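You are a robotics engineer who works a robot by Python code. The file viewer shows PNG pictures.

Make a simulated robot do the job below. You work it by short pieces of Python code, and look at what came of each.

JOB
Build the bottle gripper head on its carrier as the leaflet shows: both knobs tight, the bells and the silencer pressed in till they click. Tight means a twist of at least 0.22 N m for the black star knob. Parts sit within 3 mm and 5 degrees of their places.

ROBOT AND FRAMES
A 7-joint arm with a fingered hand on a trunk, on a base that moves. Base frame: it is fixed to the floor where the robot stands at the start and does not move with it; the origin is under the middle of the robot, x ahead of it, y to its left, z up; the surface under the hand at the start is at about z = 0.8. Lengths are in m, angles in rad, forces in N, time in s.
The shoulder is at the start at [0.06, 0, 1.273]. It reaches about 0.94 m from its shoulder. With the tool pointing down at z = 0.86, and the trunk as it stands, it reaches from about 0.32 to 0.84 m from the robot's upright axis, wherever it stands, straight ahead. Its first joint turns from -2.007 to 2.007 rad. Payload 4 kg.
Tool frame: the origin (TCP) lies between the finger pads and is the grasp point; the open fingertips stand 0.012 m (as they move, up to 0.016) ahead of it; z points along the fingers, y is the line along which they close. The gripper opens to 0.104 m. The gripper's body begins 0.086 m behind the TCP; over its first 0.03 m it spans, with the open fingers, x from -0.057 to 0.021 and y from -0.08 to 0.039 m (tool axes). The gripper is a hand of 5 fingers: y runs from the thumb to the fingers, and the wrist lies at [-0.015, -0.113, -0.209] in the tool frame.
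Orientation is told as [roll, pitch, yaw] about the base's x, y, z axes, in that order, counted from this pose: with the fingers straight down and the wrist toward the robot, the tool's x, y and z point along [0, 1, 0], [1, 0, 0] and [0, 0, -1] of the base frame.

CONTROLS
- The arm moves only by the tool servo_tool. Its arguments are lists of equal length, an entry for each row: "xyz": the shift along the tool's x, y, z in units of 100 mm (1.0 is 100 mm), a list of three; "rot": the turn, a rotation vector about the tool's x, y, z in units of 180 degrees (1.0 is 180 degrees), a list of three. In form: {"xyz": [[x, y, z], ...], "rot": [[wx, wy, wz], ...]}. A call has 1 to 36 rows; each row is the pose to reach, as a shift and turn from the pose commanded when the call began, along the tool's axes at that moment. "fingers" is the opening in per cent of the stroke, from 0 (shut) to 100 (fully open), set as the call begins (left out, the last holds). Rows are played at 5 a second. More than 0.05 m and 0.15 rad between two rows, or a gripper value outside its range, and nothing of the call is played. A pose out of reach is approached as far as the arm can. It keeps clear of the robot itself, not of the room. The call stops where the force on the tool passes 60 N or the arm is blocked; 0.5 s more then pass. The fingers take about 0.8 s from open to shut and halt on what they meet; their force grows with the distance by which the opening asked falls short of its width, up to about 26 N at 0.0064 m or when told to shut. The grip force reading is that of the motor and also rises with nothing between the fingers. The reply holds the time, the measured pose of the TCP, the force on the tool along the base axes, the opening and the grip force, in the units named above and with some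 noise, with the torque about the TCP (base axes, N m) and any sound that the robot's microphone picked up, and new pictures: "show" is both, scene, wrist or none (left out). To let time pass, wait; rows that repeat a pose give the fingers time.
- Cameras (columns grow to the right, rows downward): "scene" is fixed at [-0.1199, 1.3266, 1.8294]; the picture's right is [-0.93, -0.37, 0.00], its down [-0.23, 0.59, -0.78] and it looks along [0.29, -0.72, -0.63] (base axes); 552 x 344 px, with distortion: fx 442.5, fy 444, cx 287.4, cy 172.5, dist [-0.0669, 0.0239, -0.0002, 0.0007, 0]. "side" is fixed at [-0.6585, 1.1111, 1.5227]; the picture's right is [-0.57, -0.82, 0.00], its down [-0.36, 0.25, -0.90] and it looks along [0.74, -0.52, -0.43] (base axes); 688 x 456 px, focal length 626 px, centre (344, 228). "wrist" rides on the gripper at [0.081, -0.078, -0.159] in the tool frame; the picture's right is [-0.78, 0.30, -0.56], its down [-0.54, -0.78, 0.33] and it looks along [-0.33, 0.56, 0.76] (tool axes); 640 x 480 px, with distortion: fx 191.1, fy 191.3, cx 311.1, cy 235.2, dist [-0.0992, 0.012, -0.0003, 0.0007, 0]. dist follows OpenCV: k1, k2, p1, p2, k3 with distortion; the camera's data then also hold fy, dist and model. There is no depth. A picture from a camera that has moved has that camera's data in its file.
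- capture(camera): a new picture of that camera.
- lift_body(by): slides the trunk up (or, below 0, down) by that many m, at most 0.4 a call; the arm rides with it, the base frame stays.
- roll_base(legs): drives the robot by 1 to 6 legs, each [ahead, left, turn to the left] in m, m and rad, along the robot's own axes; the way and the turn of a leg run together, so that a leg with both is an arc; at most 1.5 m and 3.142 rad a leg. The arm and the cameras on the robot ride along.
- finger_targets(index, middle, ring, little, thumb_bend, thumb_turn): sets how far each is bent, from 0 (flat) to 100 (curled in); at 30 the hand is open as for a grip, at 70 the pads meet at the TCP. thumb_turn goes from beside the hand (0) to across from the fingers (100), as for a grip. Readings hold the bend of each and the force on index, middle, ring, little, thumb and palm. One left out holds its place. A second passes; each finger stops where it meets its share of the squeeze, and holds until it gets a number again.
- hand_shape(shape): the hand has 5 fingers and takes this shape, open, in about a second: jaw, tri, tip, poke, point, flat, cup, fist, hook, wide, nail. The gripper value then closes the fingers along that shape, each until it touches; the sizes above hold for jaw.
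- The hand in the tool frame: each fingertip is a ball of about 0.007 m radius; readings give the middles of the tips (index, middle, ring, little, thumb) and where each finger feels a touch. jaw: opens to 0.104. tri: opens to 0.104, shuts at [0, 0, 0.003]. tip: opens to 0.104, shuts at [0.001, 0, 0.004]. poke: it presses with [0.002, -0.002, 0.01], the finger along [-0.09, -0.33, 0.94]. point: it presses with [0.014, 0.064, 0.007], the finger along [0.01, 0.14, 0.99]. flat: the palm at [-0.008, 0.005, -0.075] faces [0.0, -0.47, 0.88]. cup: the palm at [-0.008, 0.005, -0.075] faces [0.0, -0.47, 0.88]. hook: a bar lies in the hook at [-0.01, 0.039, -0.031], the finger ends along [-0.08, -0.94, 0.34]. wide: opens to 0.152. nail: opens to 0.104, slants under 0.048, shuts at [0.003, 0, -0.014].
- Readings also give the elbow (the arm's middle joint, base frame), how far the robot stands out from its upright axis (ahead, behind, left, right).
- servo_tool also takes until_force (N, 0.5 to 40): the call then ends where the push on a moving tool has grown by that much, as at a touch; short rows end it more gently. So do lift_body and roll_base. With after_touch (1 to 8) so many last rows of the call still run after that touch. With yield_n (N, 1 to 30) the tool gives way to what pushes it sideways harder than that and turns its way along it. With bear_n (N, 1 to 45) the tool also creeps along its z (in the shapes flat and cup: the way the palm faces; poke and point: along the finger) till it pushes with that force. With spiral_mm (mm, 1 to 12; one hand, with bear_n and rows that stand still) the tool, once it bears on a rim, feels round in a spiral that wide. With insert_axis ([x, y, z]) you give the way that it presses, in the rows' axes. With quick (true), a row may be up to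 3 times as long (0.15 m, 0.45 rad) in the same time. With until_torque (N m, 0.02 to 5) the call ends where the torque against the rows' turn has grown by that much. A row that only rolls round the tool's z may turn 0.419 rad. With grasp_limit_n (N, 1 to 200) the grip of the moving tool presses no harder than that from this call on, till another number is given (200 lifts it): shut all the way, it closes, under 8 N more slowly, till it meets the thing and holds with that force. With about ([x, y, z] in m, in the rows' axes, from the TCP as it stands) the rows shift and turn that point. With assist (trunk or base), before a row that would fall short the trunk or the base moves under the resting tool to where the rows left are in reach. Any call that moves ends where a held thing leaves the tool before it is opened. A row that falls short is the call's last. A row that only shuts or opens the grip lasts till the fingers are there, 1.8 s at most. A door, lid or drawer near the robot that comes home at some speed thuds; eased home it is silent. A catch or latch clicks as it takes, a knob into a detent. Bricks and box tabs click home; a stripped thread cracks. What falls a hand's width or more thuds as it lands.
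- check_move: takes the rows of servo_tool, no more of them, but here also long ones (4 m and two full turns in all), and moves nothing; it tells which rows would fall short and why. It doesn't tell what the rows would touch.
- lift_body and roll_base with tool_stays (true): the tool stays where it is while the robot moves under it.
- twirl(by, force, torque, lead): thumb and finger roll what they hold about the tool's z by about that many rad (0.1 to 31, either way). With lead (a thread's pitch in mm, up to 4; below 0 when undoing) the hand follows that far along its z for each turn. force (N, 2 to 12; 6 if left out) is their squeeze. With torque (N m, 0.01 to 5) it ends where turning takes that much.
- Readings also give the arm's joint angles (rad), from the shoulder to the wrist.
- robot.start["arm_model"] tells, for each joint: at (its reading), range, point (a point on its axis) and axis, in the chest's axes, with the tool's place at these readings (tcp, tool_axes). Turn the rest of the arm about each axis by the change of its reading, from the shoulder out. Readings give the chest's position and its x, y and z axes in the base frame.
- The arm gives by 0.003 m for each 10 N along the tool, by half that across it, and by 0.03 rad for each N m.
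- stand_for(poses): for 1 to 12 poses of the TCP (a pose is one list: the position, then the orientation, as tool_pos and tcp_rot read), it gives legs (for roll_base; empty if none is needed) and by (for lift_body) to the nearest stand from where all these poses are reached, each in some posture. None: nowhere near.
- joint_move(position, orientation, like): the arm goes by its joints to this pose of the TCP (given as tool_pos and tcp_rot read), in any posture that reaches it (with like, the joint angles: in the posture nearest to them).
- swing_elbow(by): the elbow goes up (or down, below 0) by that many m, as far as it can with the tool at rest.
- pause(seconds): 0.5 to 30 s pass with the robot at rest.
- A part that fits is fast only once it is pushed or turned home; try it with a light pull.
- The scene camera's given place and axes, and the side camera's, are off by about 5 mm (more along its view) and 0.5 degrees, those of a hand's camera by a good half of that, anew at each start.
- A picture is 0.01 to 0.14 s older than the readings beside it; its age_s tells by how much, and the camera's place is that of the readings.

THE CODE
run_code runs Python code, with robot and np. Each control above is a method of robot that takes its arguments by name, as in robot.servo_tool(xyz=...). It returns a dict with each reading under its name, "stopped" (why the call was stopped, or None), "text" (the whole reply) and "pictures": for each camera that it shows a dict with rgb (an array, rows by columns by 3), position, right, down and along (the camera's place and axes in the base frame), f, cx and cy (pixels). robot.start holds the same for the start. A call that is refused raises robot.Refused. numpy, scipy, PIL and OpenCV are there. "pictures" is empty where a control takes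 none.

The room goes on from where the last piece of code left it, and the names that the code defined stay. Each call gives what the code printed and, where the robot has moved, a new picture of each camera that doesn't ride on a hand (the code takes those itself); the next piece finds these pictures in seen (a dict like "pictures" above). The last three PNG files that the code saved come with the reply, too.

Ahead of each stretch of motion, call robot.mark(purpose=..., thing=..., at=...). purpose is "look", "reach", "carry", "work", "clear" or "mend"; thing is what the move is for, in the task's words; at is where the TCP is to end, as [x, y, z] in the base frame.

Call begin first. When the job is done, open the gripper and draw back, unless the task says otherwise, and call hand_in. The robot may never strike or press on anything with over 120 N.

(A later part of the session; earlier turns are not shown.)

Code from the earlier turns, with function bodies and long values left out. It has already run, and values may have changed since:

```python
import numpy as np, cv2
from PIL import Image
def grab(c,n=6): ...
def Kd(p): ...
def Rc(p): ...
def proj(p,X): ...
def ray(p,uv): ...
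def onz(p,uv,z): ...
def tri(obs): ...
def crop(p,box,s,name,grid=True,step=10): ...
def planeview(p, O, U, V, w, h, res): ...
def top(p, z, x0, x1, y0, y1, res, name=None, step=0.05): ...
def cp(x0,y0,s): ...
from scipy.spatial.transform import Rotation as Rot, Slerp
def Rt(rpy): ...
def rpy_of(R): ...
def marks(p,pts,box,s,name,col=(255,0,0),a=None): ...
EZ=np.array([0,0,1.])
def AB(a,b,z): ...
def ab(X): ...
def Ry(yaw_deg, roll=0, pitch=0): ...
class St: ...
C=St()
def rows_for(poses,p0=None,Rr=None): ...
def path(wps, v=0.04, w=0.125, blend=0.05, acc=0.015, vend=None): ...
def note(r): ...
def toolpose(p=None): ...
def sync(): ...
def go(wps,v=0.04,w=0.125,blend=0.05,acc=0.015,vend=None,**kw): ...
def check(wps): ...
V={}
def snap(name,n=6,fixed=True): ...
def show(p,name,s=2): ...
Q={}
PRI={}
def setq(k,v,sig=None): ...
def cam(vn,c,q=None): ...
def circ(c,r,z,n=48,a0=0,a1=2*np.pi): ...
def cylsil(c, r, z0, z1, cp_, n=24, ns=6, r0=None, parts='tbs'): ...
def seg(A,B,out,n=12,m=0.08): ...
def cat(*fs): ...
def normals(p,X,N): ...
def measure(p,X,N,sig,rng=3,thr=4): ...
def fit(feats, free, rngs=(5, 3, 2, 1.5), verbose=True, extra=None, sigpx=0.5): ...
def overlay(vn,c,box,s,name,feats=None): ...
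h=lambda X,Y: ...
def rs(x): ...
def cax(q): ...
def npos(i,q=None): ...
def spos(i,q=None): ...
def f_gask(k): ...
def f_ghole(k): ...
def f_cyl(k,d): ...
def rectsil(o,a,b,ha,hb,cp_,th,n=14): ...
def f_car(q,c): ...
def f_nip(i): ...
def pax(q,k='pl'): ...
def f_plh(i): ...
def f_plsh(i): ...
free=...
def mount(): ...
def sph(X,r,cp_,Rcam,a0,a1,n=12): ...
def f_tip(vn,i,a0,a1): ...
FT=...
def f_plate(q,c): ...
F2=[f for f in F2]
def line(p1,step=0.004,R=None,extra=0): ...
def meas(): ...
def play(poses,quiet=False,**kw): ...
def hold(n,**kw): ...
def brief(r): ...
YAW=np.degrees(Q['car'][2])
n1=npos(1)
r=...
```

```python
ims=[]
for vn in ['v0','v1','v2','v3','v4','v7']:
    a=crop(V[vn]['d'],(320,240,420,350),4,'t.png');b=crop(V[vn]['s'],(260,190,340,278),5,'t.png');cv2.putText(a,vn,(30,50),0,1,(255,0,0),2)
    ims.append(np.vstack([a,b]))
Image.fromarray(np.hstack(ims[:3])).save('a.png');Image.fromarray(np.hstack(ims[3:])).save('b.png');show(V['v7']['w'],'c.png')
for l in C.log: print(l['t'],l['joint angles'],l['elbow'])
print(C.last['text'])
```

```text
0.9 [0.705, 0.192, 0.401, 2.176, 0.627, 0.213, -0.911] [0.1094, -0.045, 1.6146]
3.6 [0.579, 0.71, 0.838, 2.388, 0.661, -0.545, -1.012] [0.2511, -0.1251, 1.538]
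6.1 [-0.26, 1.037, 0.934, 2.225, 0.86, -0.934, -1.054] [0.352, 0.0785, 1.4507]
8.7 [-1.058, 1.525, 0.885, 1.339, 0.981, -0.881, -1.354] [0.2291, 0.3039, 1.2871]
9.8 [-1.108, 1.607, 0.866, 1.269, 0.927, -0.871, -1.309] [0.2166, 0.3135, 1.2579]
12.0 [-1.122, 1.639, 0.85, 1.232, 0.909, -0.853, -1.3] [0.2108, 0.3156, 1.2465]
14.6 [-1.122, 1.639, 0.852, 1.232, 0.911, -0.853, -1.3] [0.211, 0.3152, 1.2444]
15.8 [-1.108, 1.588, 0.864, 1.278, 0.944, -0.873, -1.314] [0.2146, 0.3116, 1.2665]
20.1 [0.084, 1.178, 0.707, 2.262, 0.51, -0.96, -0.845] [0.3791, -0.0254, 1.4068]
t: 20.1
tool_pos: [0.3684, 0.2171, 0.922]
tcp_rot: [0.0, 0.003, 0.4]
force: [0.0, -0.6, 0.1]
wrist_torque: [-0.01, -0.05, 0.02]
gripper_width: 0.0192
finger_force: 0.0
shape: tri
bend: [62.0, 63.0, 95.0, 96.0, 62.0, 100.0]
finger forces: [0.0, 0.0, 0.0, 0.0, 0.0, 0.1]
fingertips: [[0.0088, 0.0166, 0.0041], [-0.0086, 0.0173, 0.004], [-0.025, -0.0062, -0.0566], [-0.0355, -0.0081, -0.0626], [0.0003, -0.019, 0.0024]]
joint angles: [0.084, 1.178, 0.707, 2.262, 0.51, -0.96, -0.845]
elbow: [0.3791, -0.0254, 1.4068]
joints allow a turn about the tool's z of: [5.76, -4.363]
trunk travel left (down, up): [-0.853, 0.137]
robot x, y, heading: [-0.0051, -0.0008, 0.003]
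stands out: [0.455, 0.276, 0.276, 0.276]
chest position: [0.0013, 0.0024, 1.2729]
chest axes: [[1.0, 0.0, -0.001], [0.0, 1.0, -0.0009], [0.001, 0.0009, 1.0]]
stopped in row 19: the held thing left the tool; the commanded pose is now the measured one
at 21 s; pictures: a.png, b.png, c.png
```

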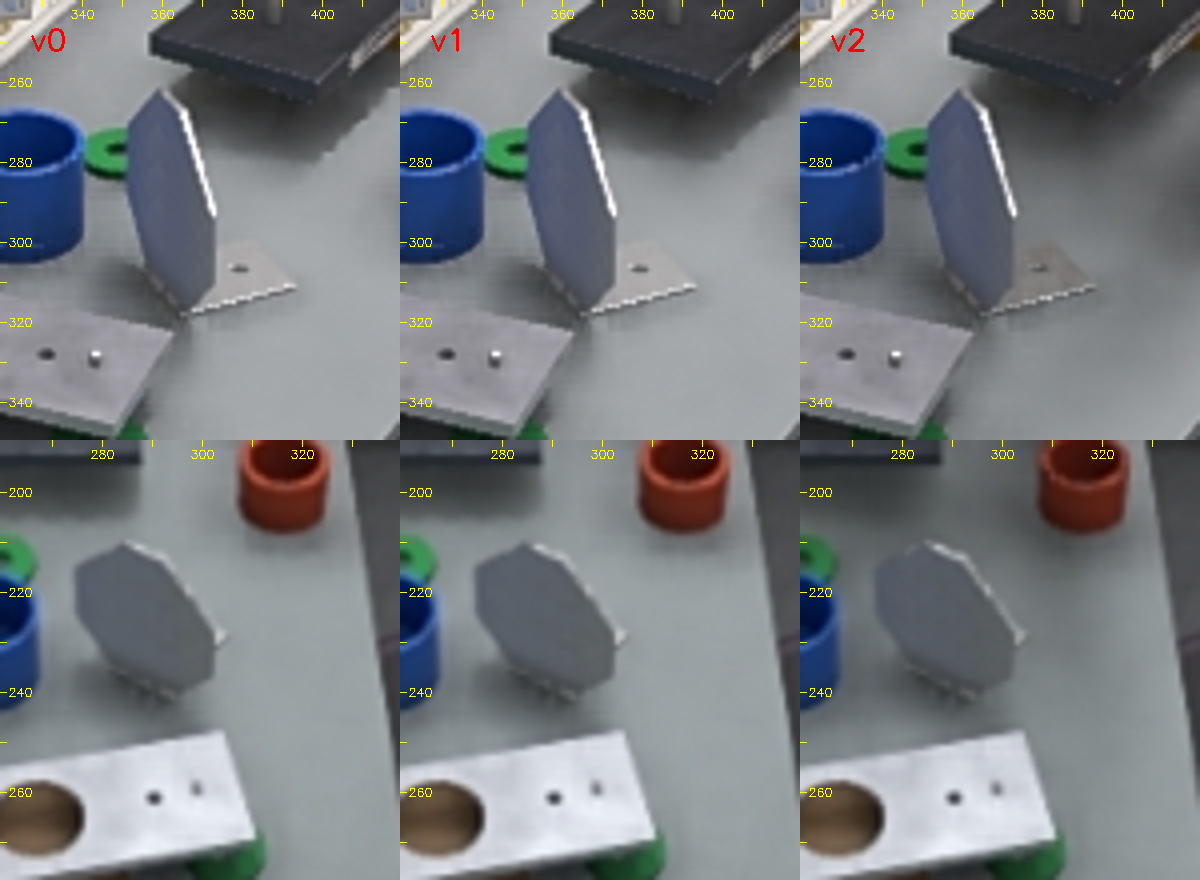

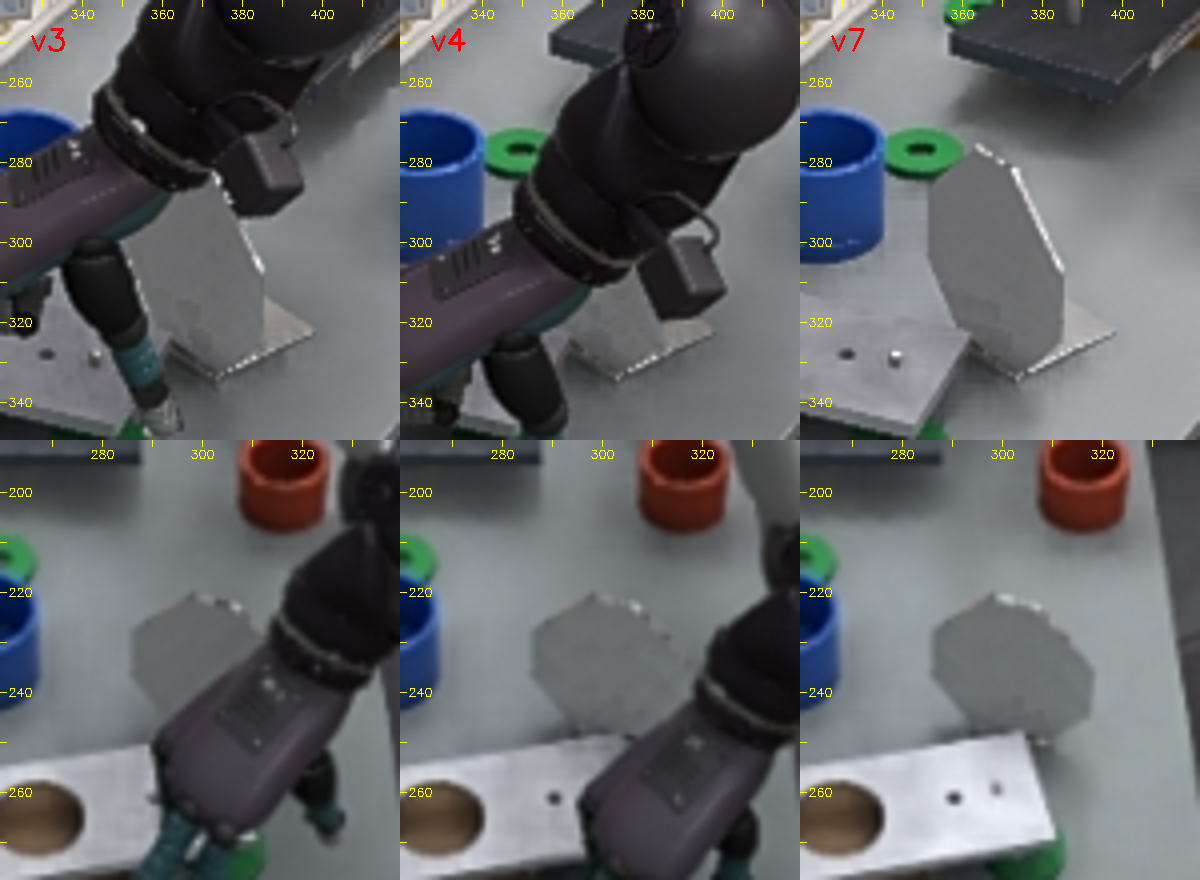

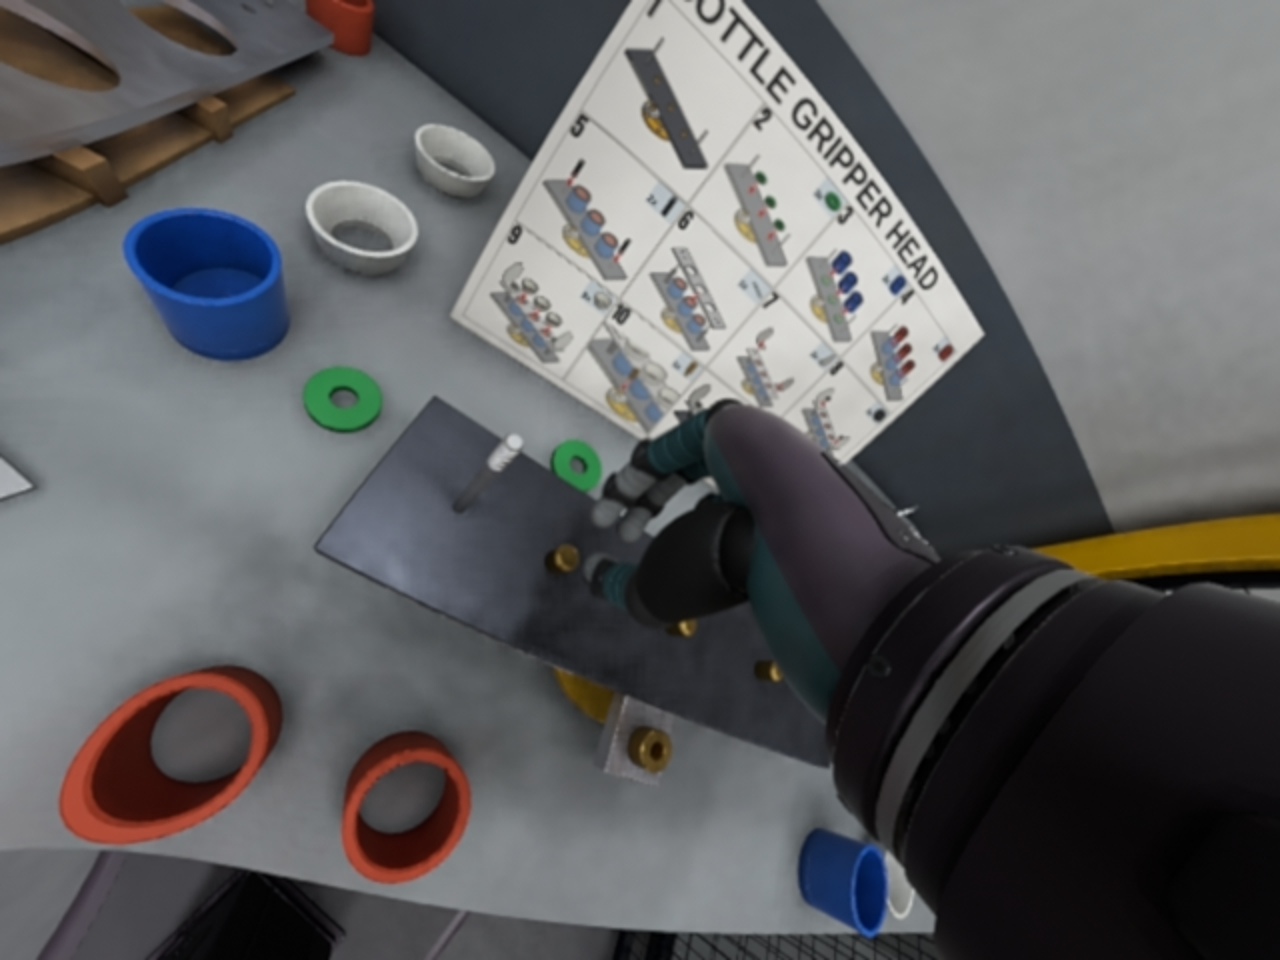

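```python
for l in C.log[-4:-1]:
    print(l['t'],[l['fingertips'][i] for i in(0,1,4)],l.get('touch'),l['finger forces'])
setq('zt',[0.800],0.0005); setq('gd',[0.0236,0.007,0.0085],[0.002,0.001,0.002])
for v in ['v4','v5','v7']: setq('v_'+v,np.zeros(6),np.r_[[.001]*3,[.0015]*3])
for v in ['v0','v1','v2','v3']: PRI['v_'+v]=(np.zeros(6),np.r_[[.001]*3,[.0015]*3])
setq('gA2',onz(cam('v7','w'),(150+690/5-.5,150+412/5-.5),0.807)[:2],0.02)
F3=[f for f in F2 if not(f[0] in('h0','h1') and f[2].__closure__ and 0)]
F3=[f for f in F2 if not any(f is x for x in FT[6:])]
for v in ['v4','v5']: F3+=[(v,'w',f_gask('gA'),'g'),(v,'w',f_ghole('gA'),'g'),(v,'w',f_gask('gB'),'g'),(v,'w',f_plsh(-1),'k')]
F3+=[('v7','w',f_car,'k'),('v7','w',f_gask('gC'),'g'),('v7','w',f_ghole('gC'),'g'),('v7','w',f_gask('gA2'),'g'),('v7','s',f_gask('gA2'),'g'),('v7','s',f_gask('gC'),'g'),('v7','d',f_gask('gC'),'g'),('v7','w',f_cyl('blueL','bd'),'b'),('v7','w',f_cyl('blueR','bd'),'b'),('v7','w',f_cyl('redA','rd'),'r'),('v7','w',f_cyl('redB','rd'),'r')]+[('v7','w',f_nip(i),'y') for i in(1,2,3)]
F3=[f for f in F3 if not(f[0] in('v4','v5') and f[3]=='k')]
free3=free+['fr','gB','gA2','v_v4','v_v5','v_v7']
fit(F3,free3,rngs=(4,2.5,1.5))
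overlay('v7','w',(20,80,460,460),3,'a.png')
print(ab(np.r_[Q['gA2'],0]))
for v in ['v0','v1','v2','v3','v4','v5','v7']:
    p=cam(v,'w');q0=dict(Q);q0['v_'+v]=np.zeros(6);p0=cam(v,'w',q0);tp,R=toolpose(V[v]['w'])
    loc=Rc(p0)@(tp-p0['position']);tv=p['position']+Rc(p).T@loc
    print(v,'vision-cam',((tv-tp)*1000).round(1),'reading-cam',((V[v]['r']['tool_pos']-tp)*1000).round(1))
```

```text
12.0 [[0.0093, 0.0368, 0.0045], [-0.009, 0.0373, 0.0043], [-0.0001, -0.0374, 0.0033]] [None, [-0.0129, 0.0353, 0.0121], None, None, None] [0.0, 0.6, 0.1, 0.0, 0.0, 0.1]
14.6 [[0.0095, 0.0262, 0.0039], [-0.0085, 0.027, 0.0046], [0.0, -0.0291, 0.0023]] [[0.0068, 0.021, 0.0043], [-0.0082, 0.0219, 0.0049], None, None, [0.0001, -0.0237, 0.0049]] [3.5, 4.0, 0.0, 0.0, 6.9, 0.0]
15.8 [[0.0082, 0.0251, 0.0039], [-0.0085, 0.0263, 0.0038], [0.0, -0.0291, 0.0023]] [[0.0067, 0.0212, 0.0052], [-0.0073, 0.0207, 0.0064], None, None, [0.0002, -0.0241, 0.0058]] [2.9, 3.3, 0.1, 0.1, 5.2, 0.0]
Traceback (most recent call last):
  File "code20", line 14, in <module>
    fit(F3,free3,rngs=(4,2.5,1.5))
    ~~~^^^^^^^^^^^^^^^^^^^^^^^^^^^
  File "code11", line 78, in fit
    s=least_squares(res,x0,x_scale=1e-3,diff_step=None,max_nfev=12)
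  File "code11", line 71, in res
    p=cs[vn,c]; X,N=fn(q,p['position']); out.append(np.sum((proj(p,X)-m)*n,1)[ok])
                                                            ~~~~~~~~~^~
ValueError: operands could not be broadcast together with shapes (64,2) (68,2)
at 21 s; pictures: none, as the robot has not moved
```

```python
def rectsil(o,a,b,ha,hb,cp_,th,n=14):
    out=[]
    for u,v,hu,hv in((a,b,ha,hb),(-a,b,ha,hb),(b,a,hb,ha),(-b,a,hb,ha)):
        mm=2*n if hv>hu else 8; c=o+u*hu
        if (cp_-c)@u>0:
            if th is None: continue
            c=c-EZ*th
        out.append(seg(c-v*hv,c+v*hv,u,mm))
    return cat(*out)
fit(F3,free3,rngs=(4,2,1.5))
overlay('v7','w',(20,80,460,460),3,'a.png')
print(ab(np.r_[Q['gA2'],0]))
def vispose(v):
    p=cam(v,'w');q0=dict(Q);q0['v_'+v]=np.zeros(6);p0=cam(v,'w',q0);tp,R=toolpose(V[v]['w'])
    return p['position']+Rc(p).T@(Rc(p0)@(tp-p0['position'])),Rc(p).T@Rc(p0)@R
for v in ['v0','v1','v2','v3','v4','v5','v7']:
    tp,R=toolpose(V[v]['w']);tv,_=vispose(v)
    print(v,'vision-cam',((tv-tp)*1000).round(1),'reading-cam',((V[v]['r']['tool_pos']-tp)*1000).round(1))
def onx(vn,c,uv,x):
    p=cam(vn,c);tp,R=toolpose(V[vn]['w']);o=R.T@(p['position']-tp);d=R.T@ray(p,uv)[0];return (o+d*(x-o[0])/d[0]).round(4)
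f=cp(280,320,9)
for k,uv,x in [('ttip',(648,435),0),('tIP',(688,370),0),('tMCP',(692,228),0),('tbase',(620,50),0),('itip',(275,488),.009),('iDIP',(245,450),.009),('iPIP',(235,345),.009),('iMCP',(300,140),.01),('mPIP',(165,280),-.009),('mDIP',(190,400),-.009),('rPIP',(335,215),-.027),('rDIP',(462,205),-.026)]:
    print(k,onx('v4','d',f(*uv),x))
```

```text
n 2632 med|e| 0.151
  cw [ 0.0034  0.0005  0.0037  0.0004 -0.0012 -0.0017] +- [0.3 0.3 0.8 1.2 0.9 1.1]
  cs [-0.0016 -0.0045  0.     -0.005   0.0083  0.0039] +- [2.4 1.7 2.  1.  1.6 1.5]
  cd [ 0.0004 -0.0009 -0.0014 -0.0018  0.0042 -0.001 ] +- [1.8 1.  1.8 0.6 1.3 0.7]
  zt [0.8003] +- [0.5]
  gd [0.0232 0.0049 0.0086] +- [0.1 0.2 0.1]
  bd [0.0344 0.0541] +- [0.1 0.2]
  rd [0.0294 0.0416 0.023 ] +- [0.1 0.2 3. ]
  gA [0.078  0.6223] +- [0.7 0.6]
  gC [0.3414 0.3903] +- [0.7 0.5]
  blueL [0.3119 0.4773] +- [0.7 0.5]
  blueR [ 0.3956 -0.2144] +- [1.  0.9]
  blueF [ 0.851  -0.1555] +- [1.5 1.1]
  redA [0.2294 0.1724] +- [0.7 0.5]
  redB [0.1872 0.2642] +- [0.7 0.5]
  redC [0.5529 0.7986] +- [1.1 0.8]
  car [0.4093 0.1224 0.3985 0.8517] +- [0.8 0.5 1.4 0.6]
  card [0.2205 0.0552 0.1018 0.1704] +- [0.3 0.1 0.2 0.3]
  nip [0.0068 0.0189] +- [0.1 0.3]
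  th [0.0114 0.007 ] +- [0.7 3. ]
  pl [0.3103 0.6519 0.5862 0.8305] +- [0.8 0.6 1.7 0.5]
  pld [0.22   0.038  0.0267 0.004 ] +- [3.  3.  0.1 0.2]
  v_v0 [ 0.0004 -0.0007 -0.0002  0.0002  0.0002  0.001 ] +- [0.8 0.8 0.6 1.1 1.2 1. ]
  v_v1 [-0.0001  0.     -0.001  -0.0011 -0.0005 -0.0001] +- [0.6 0.6 0.5 1.1 1.1 0.9]
  v_v2 [ 0.0012 -0.0008  0.0002  0.0006 -0.0004 -0.0024] +- [0.5 0.5 0.4 1.  1.  0.8]
  v_v3 [-0.0015  0.0005  0.0009  0.      0.0007  0.0005] +- [0.6 0.6 0.6 1.2 1.1 1.2]
  fr [0.0072 0.007 ] +- [0.2 0.7]
  gB [0.1248 0.557 ] +- [0.7 0.6]
  gA2 [0.4638 0.256 ] +- [0.8 0.6]
  v_v4 [-0.0003  0.0002  0.0003 -0.0002 -0.0002 -0.0003] +- [0.6 0.6 0.6 1.4 1.4 1.4]
  v_v5 [-0.0003  0.0011  0.0017 -0.0005 -0.0003 -0.0003] +- [0.6 0.6 0.6 1.4 1.4 1.4]
  v_v7 [-0.0003  0.0006 -0.0011  0.0006 -0.0002  0.0014] +- [0.5 0.5 0.5 1.  1.  0.8]
[0.527  0.0544 0.    ]
v0 vision-cam [0.6 0.1 0.6] reading-cam [ 0.6 -0.5  0.8]
v1 vision-cam [-0.8  0.1  0.6] reading-cam [-1.9  0.2 -0.6]
v2 vision-cam [1.2 0.4 0.8] reading-cam [1.3 0.9 2. ]
v3 vision-cam [-0.6  0.  -1.6] reading-cam [-0.3  0.4 -0.9]
v4 vision-cam [-0.1 -0.1 -0.5] reading-cam [-0.6  0.3  1.2]
v5 vision-cam [ 0.7 -0.6 -1.8] reading-cam [ 0.  -0.3 -1.7]
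v7 vision-cam [-1.1 -0.   0.5] reading-cam [-2.2  0.1  0.3]
ttip [ 0.     -0.0363  0.0036]
tIP [ 0.     -0.0441 -0.0116]
tMCP [ 0.     -0.0446 -0.0452]
tbase [ 0.     -0.0306 -0.087 ]
itip [0.009 0.037 0.004]
iDIP [ 0.009   0.0426 -0.0055]
iPIP [ 0.009   0.0438 -0.0304]
iMCP [ 0.01    0.0305 -0.0774]
mPIP [-0.009   0.0566 -0.0331]
mDIP [-0.009   0.0527 -0.0042]
rPIP [-0.027   0.0229 -0.0331]
rDIP [-0.026  -0.002  -0.0346]
at 21 s; pictures: a.png
```

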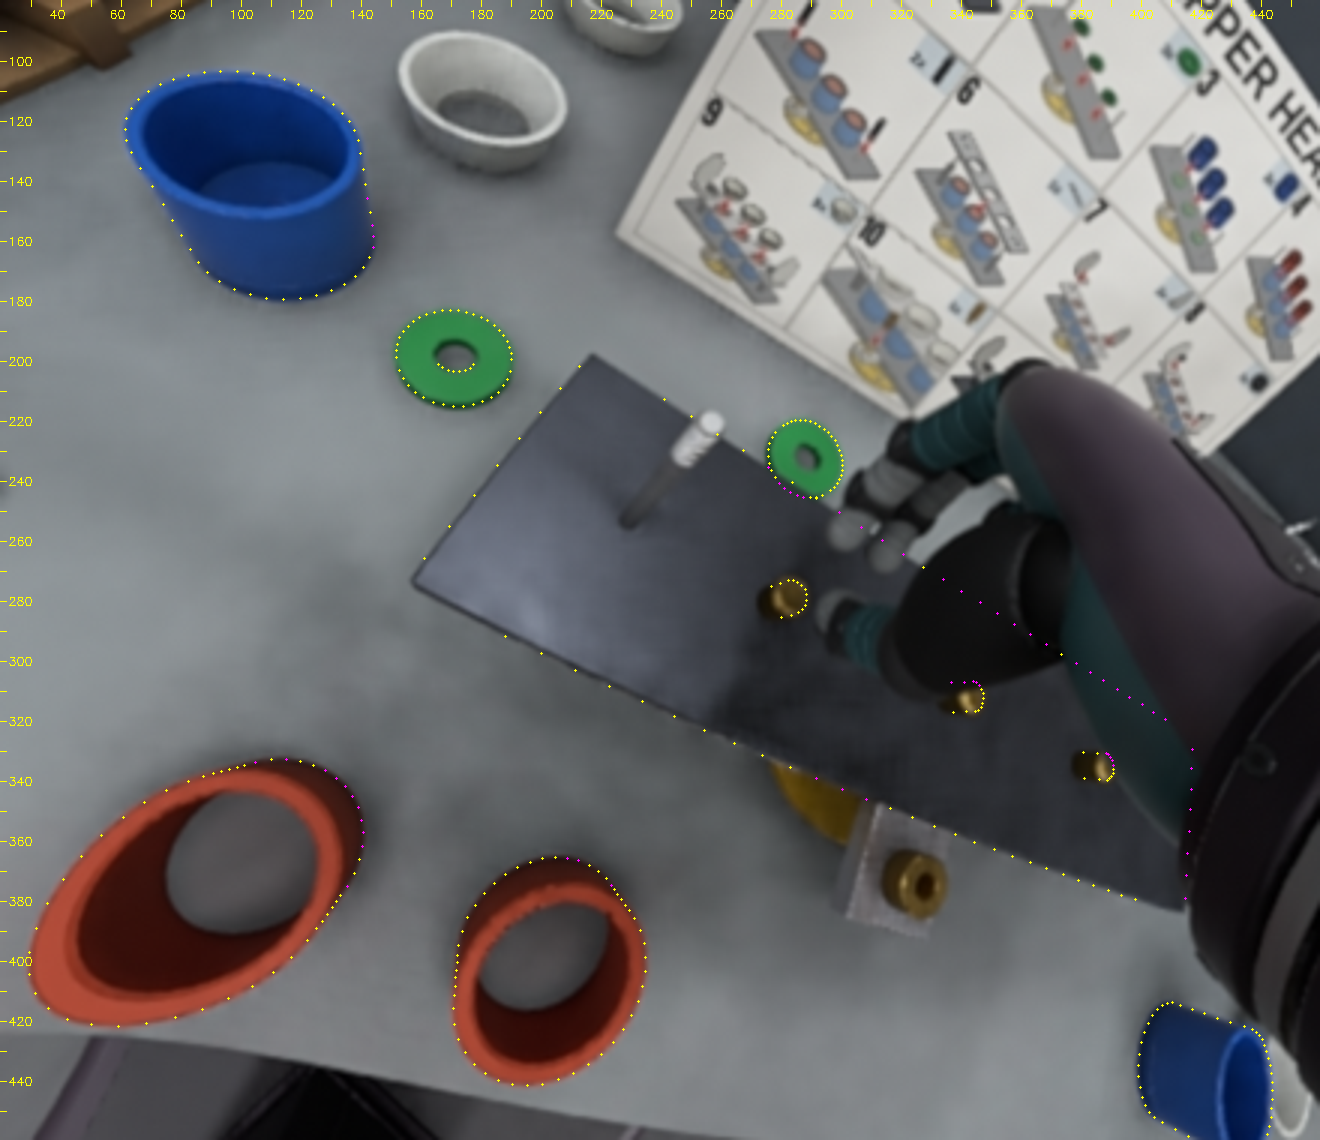

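```python
def meas():
    p,R=toolpose(); r=C.last; p2=np.array(r['tool_pos']); R2=Rt(r['tcp_rot'])
    return 0.3*p+0.7*p2,Rot.from_matrix([R,R2]).mean(weights=[.4,.6]).as_matrix()
def addview(vn):
    # prior for this view's correction: the blend of tool reading and camera reading
    p=V[vn]['w']; r=V[vn]['r']; tp,R=toolpose(p); p2=0.3*tp+0.7*np.array(r['tool_pos']); R2=Rot.from_matrix([R,Rt(r['tcp_rot'])]).mean(weights=[.4,.6]).as_matrix()
    mp,mR=mount(); cpos=p2+R2@mp; Rcam=(R2@mR).T; Rw=Rc(p)
    d=np.r_[Rw@(cpos-p['position']),Rot.from_matrix((Rcam@Rw.T).T).as_rotvec()]
    setq('v_'+vn,d,np.r_[[.0006]*3,[.0015]*3])
_snap=snap
def snap(name,n=6,fixed=True):
    w=_snap(name,n,fixed); addview(name); return w
g=Q['gA2'].copy()
robot.mark(purpose='mend',thing='green gasket',at=[g[0],g[1],0.812])
C.p,C.R=meas()
r=robot.hand_shape(shape='nail');note(r);brief(r);print(r['fingertips'])
r=go([(np.r_[g,0.915],Ry(82)),(np.r_[g,0.83],Ry(82))],v=0.03,blend=0.025,fingers=55);r=hold(1);print(r['fingertips'])
snap('v8');crop(V['v8']['w'],(220,190,400,370),6,'a.png');crop(V['v8']['s'],(205,130,295,210),10,'b.png')
```

```text
t 21.5 pos [0.3689, 0.2172, 0.9221] cam [0.3703, 0.217, 0.9218] rot [0.0, 0.005, 0.4] F [-0.5, 0.2, 0.2] T [-0.02, 0.0, 0.02] w 0.0988 gf 0.1 [0.0, 0.0, 0.0, 0.1, 0.0, 0.1]  
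[[0.0013, 0.057, 0.0033], [-0.0082, -0.0056, -0.0458], [-0.025, -0.0062, -0.0566], [-0.0355, -0.0081, -0.0626], [0.0, -0.0587, 0.0021]]
t 24.6 pos [0.4631, 0.2549, 0.8304] cam [0.4625, 0.2548, 0.8305] rot [0.002, 0.0, 1.43] F [0.2, 0.0, 0.0] T [0.0, 0.02, 0.04] w 0.0572 gf 0.0 [0.1, 0.0, 0.0, 0.0, 0.0, 0.0]  
t 24.9 pos [0.4632, 0.2549, 0.8305] cam [0.4627, 0.2549, 0.8306] rot [0.002, -0.002, 1.43] F [-0.3, -0.2, -0.3] T [0.01, 0.01, 0.0] w 0.0572 gf 0.2 [0.0, 0.0, 0.0, 0.1, 0.0, 0.1]  
    ['mean force: [-0.18, -0.29, -0.1]']
[[-0.0005, 0.0354, -0.0068], [-0.0092, -0.0046, -0.0466], [-0.0247, -0.0071, -0.0556], [-0.0355, -0.0081, -0.0626], [-0.0002, -0.0357, -0.0081]]
at 25 s; pictures: scene, side, a.png, b.png
```

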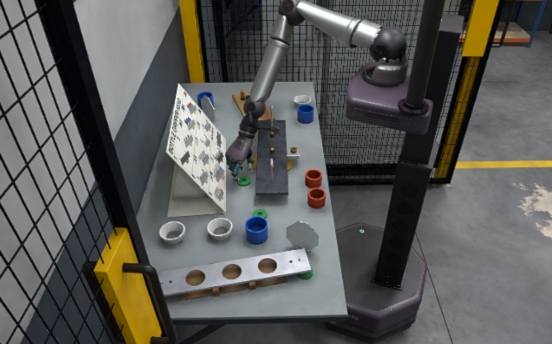

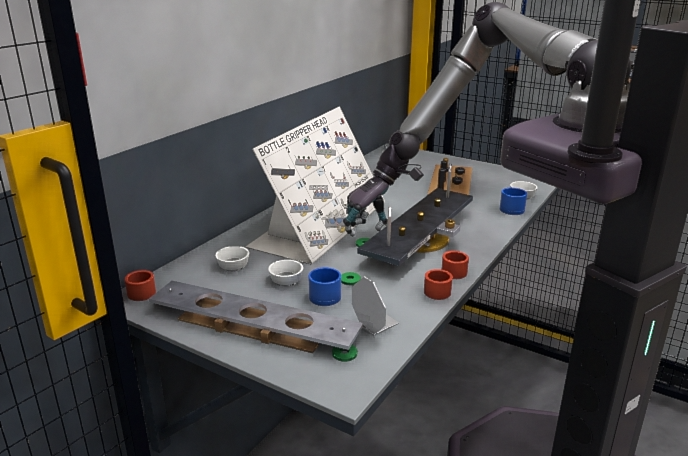

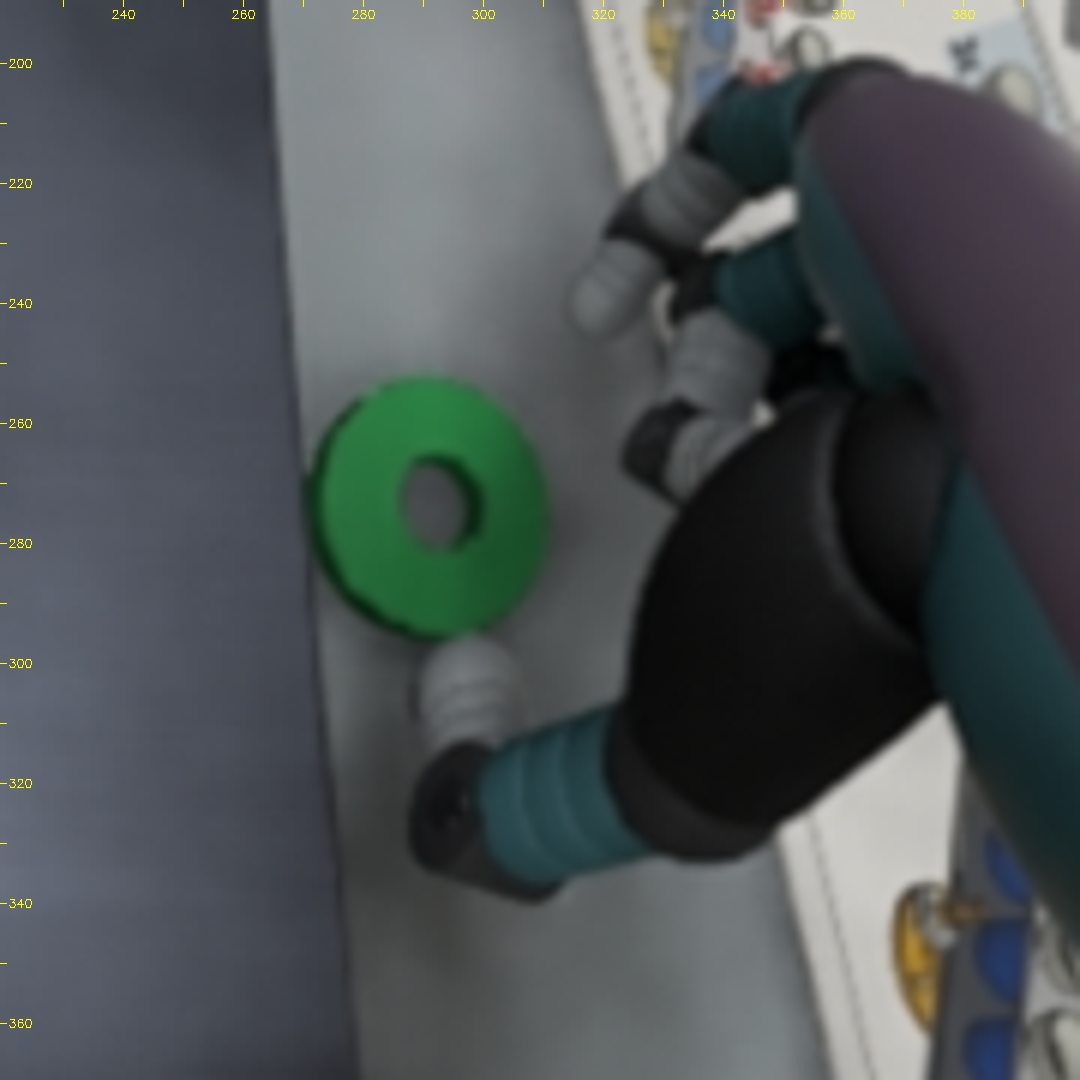

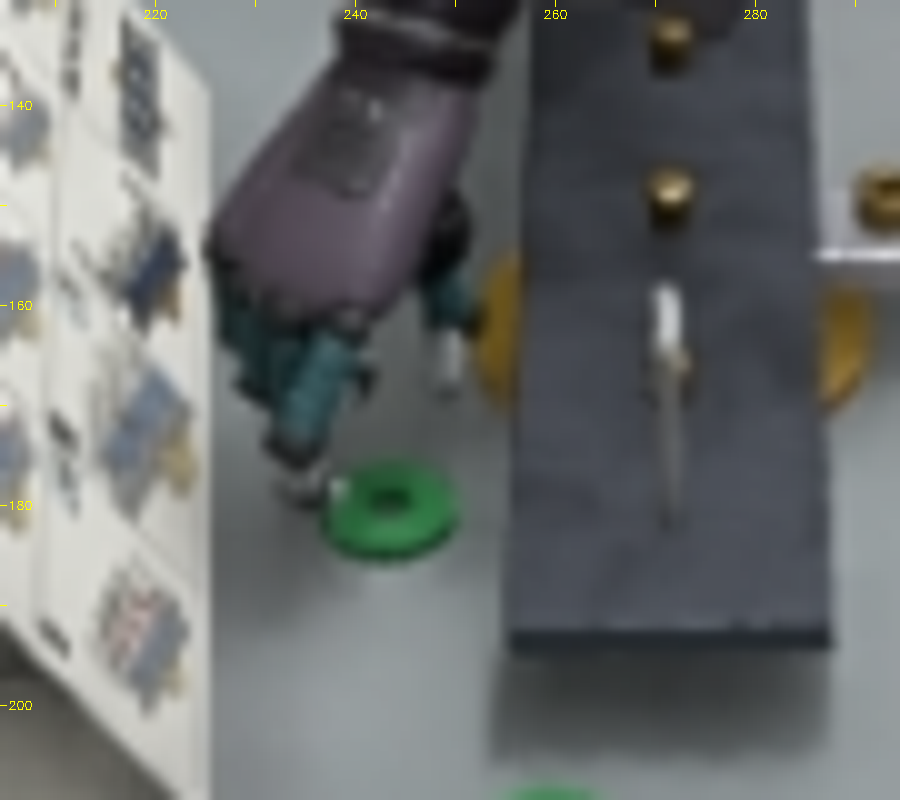

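```python
def locate(vn,k,feats,verbose=True,rngs=(5,2.5,1.5)):
    fit([(vn,'w',f,s) for f,s in feats],[k],rngs=rngs,verbose=verbose); return Q[k].copy()
g=locate('v8','gA2',[(f_gask('gA2'),'g'),(f_ghole('gA2'),'g')])
pm,Rm=meas();print('in tool',(Rm.T@(np.r_[g,0.805]-pm)).round(4),'cmd-meas',C.p-pm)
def offs(): return C.p-meas()[0]
tgt=np.r_[g,0.797]+offs()*[1,1,0]-C.R@[-0.0003,0,0]
r=play(line(tgt*[1,1,0]+[0,0,0.812],0.009)+[(tgt*[1,1,0]+[0,0,z],C.R) for z in np.arange(0.8095,0.794,-0.0025)],until_force=3);print(r['fingertips'])
snap('v9');crop(V['v9']['w'],(250,200,380,345),7,'a.png')
```

```text
n 48 med|e| 0.167
  gA2 [0.4624 0.2566] +- [0.1 0.1]
in tool [0.0009 0.0016 0.0255] cmd-meas [ 0.00076518  0.001115   -0.00051876]
t 27.4 pos [0.4628, 0.2579, 0.8023] cam [0.4624, 0.2588, 0.8019] rot [0.002, 0.0, 1.43] F [0.1, -0.3, 0.0] T [-0.03, 0.0, 0.02] w 0.0571 gf 0.0 [0.1, 0.0, 0.0, 0.0, 0.0, 0.0] STOP: stopped in row 9: the force on the tool changed by as much as was asked; the commanded pose now lies on the row's line, as far along as the tool got
[[-0.0005, 0.0354, -0.0068], [-0.0092, -0.0046, -0.0466], [-0.0247, -0.0071, -0.0556], [-0.0355, -0.0081, -0.0626], [-0.0002, -0.0357, -0.0081]]
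at 27 s; pictures: scene, side, a.png
```

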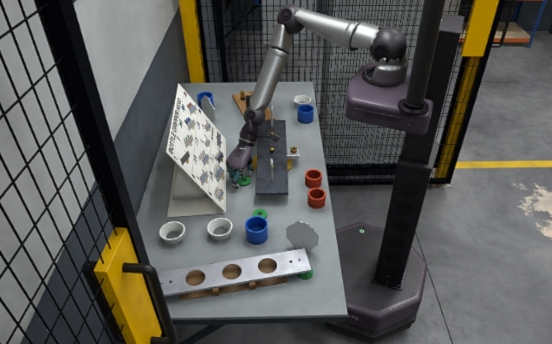

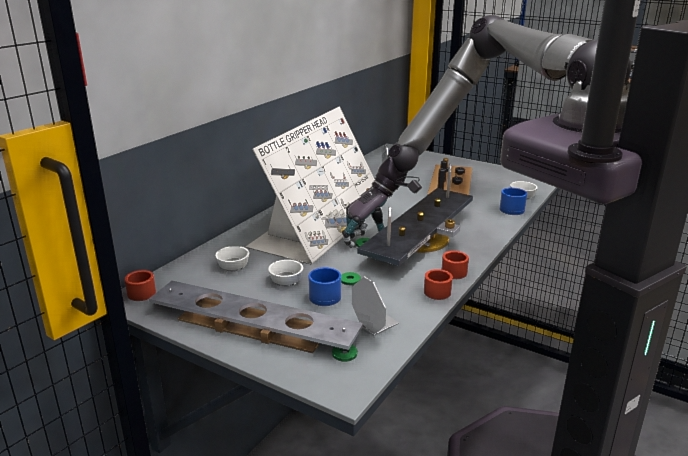

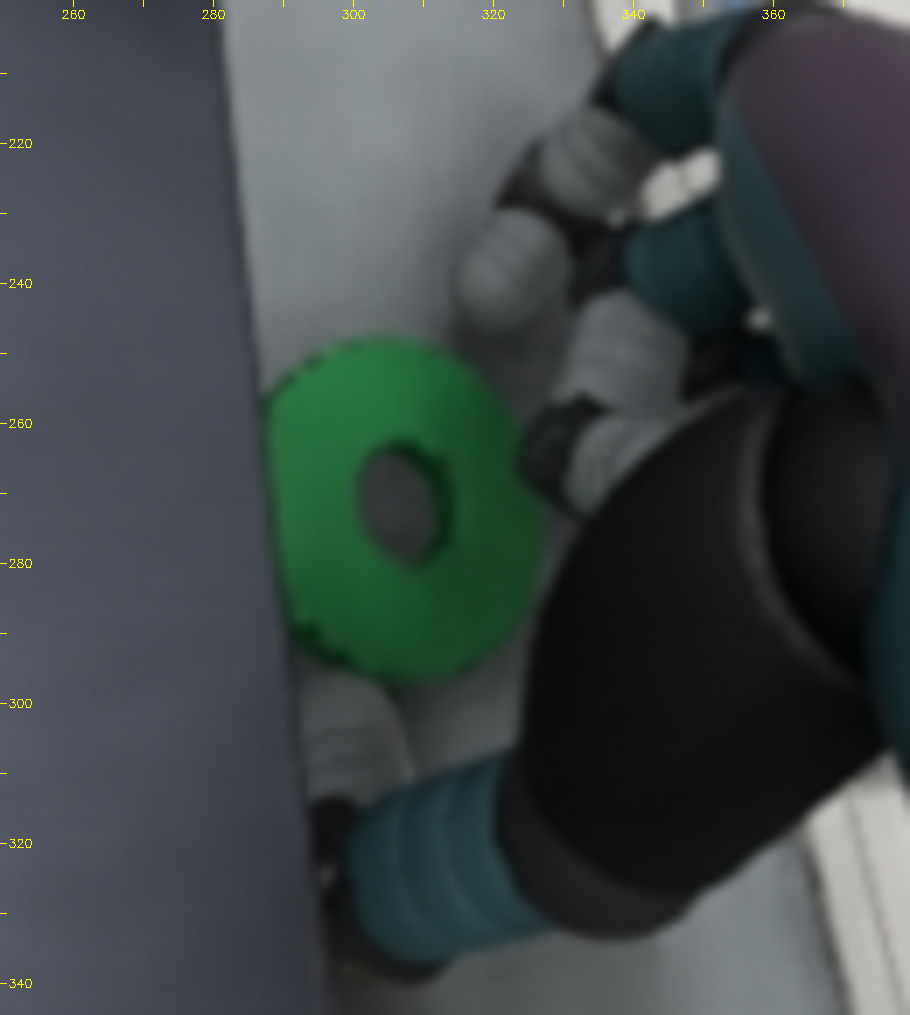

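```python
r=hold(7,fingers=47,grasp_limit_n=5,bear_n=3);print(r['fingertips'][0],r['fingertips'][4])
r=hold(5,fingers=0,grasp_limit_n=5,bear_n=3);print(r['fingertips'][0],r['fingertips'][4])
snap('v10');crop(V['v10']['w'],(250,200,380,345),7,'a.png')
```

```text
t 30.6 pos [0.4631, 0.2576, 0.7957] cam [0.4635, 0.2585, 0.7961] rot [0.002, -0.002, 1.43] F [0.0, 0.1, 0.9] T [0.03, -0.02, -0.02] w 0.043 gf 1.5 [1.8, 0.0, 0.0, 0.0, 2.0, 0.0]  
    ['mean force: [-0.18, -0.53, 1.42]', 'touch: [[0.0, 0.0237, -0.0114], -, -, -, [0.0017, -0.0242, -0.0121]]']
[0.0006, 0.0293, -0.0134] [0.0009, -0.0297, -0.014]
t 32.4 pos [0.4632, 0.258, 0.7936] cam [0.4639, 0.2583, 0.7941] rot [0.001, -0.004, 1.431] F [-0.8, -1.0, 2.6] T [0.04, 0.01, -0.02] w 0.0424 gf 5.4 [5.4, 0.0, 0.0, 0.1, 5.8, 0.0]  
    ['mean force: [-0.2, -0.72, 2.73]', 'touch: [[0.001, 0.0245, -0.0134], -, -, -, [0.0021, -0.0236, -0.0128]]']
[0.0019, 0.0273, -0.014] [0.0007, -0.0292, -0.0146]
at 32 s; pictures: scene, side, a.png
```

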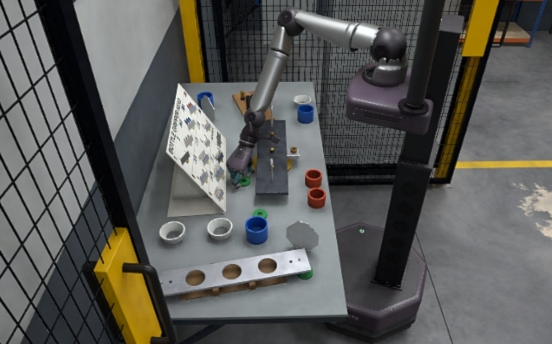

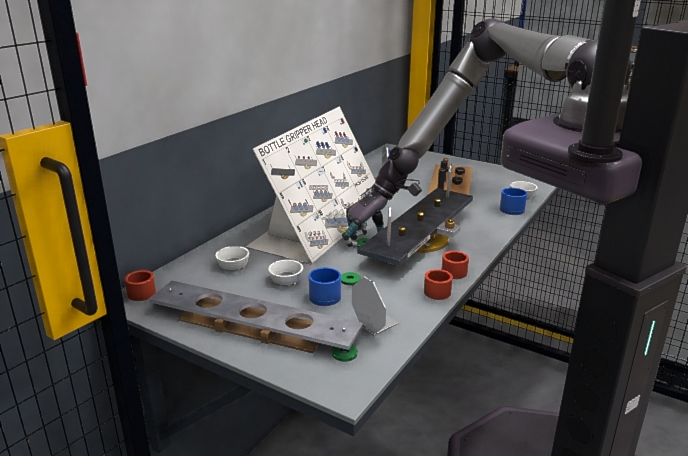

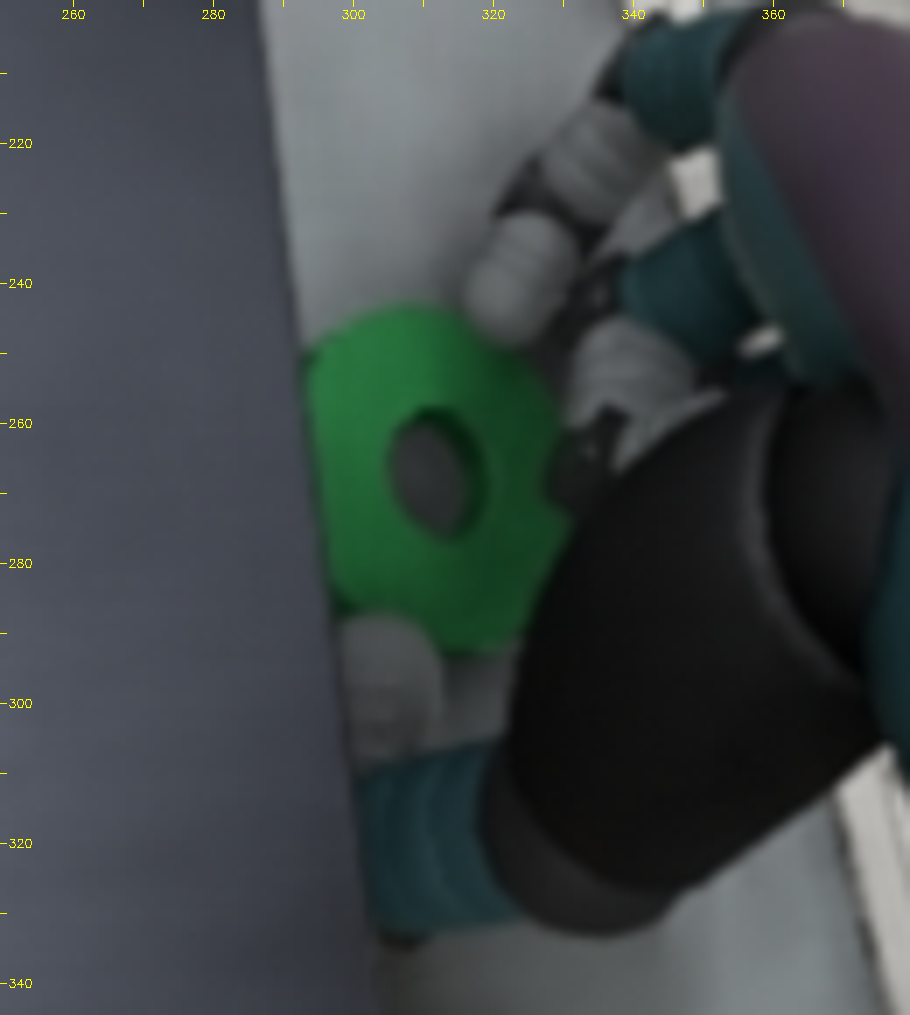

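```python
YAW=np.degrees(Q['car'][2]);n1=npos(1)
def tinfo(r):
    for i in (0,1,4):
        t=r.get('touch',[None]*5)[i]
        if t is not None: print('  tip',i,r['fingertips'][i],'touch-centre',((np.array(t)-r['fingertips'][i])*1000).round(1),r['finger forces'][i])
robot.mark(purpose='carry',thing='green gasket',at=[n1[0],n1[1],0.846])
r=go([(C.p+[0,0,0.022],C.R)],v=0.008,acc=0.004,vend=0.008);tinfo(r)
if r['finger forces'][4]>3:
    r=go([(np.r_[C.p[:2],0.885],Ry(80)),(np.r_[n1[:2],0.885],Ry(65)),(np.r_[n1[:2],0.874],Ry(65))],v=0.025,blend=0.02,acc=0.0125);tinfo(r)
snap('v11',n=3);crop(V['v11']['w'],(240,190,390,345),7,'a.png');crop(V['v11']['d'],(370,195,440,255),14,'b.png')
```

```text
t 33.7 pos [0.4616, 0.2576, 0.8159] cam [0.4617, 0.258, 0.8152] rot [0.0, -0.003, 1.431] F [0.3, 0.5, 0.1] T [-0.02, 0.03, -0.02] w 0.0421 gf 4.9 [3.7, 0.0, 0.0, 0.0, 3.7, 0.0]  
    ['touch: [[0.0006, 0.025, -0.0079], -, -, -, [0.0016, -0.0227, -0.0128]]']
  tip 0 [0.0019, 0.0273, -0.014] touch-centre [-1.3 -2.3  6.1] 3.7
  tip 4 [0.0007, -0.0292, -0.0146] touch-centre [0.9 6.5 1.8] 3.7
t 35.9 pos [0.3697, 0.2178, 0.8767] cam [0.369, 0.2182, 0.876] rot [0.002, -0.002, 1.14] F [-0.2, 0.0, -0.1] T [0.01, 0.02, 0.02] w 0.0421 gf 4.8 [3.8, 0.1, 0.0, 0.1, 3.7, 0.0]  
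    ['touch: [[0.0007, 0.024, -0.0079], -, -, -, [0.0022, -0.0228, -0.0129]]']
  tip 0 [0.0019, 0.0273, -0.014] touch-centre [-1.2 -3.3  6.1] 3.8
  tip 4 [0.0007, -0.0292, -0.0146] touch-centre [1.5 6.4 1.7] 3.7
at 36 s; pictures: scene, side, a.png, b.png
```

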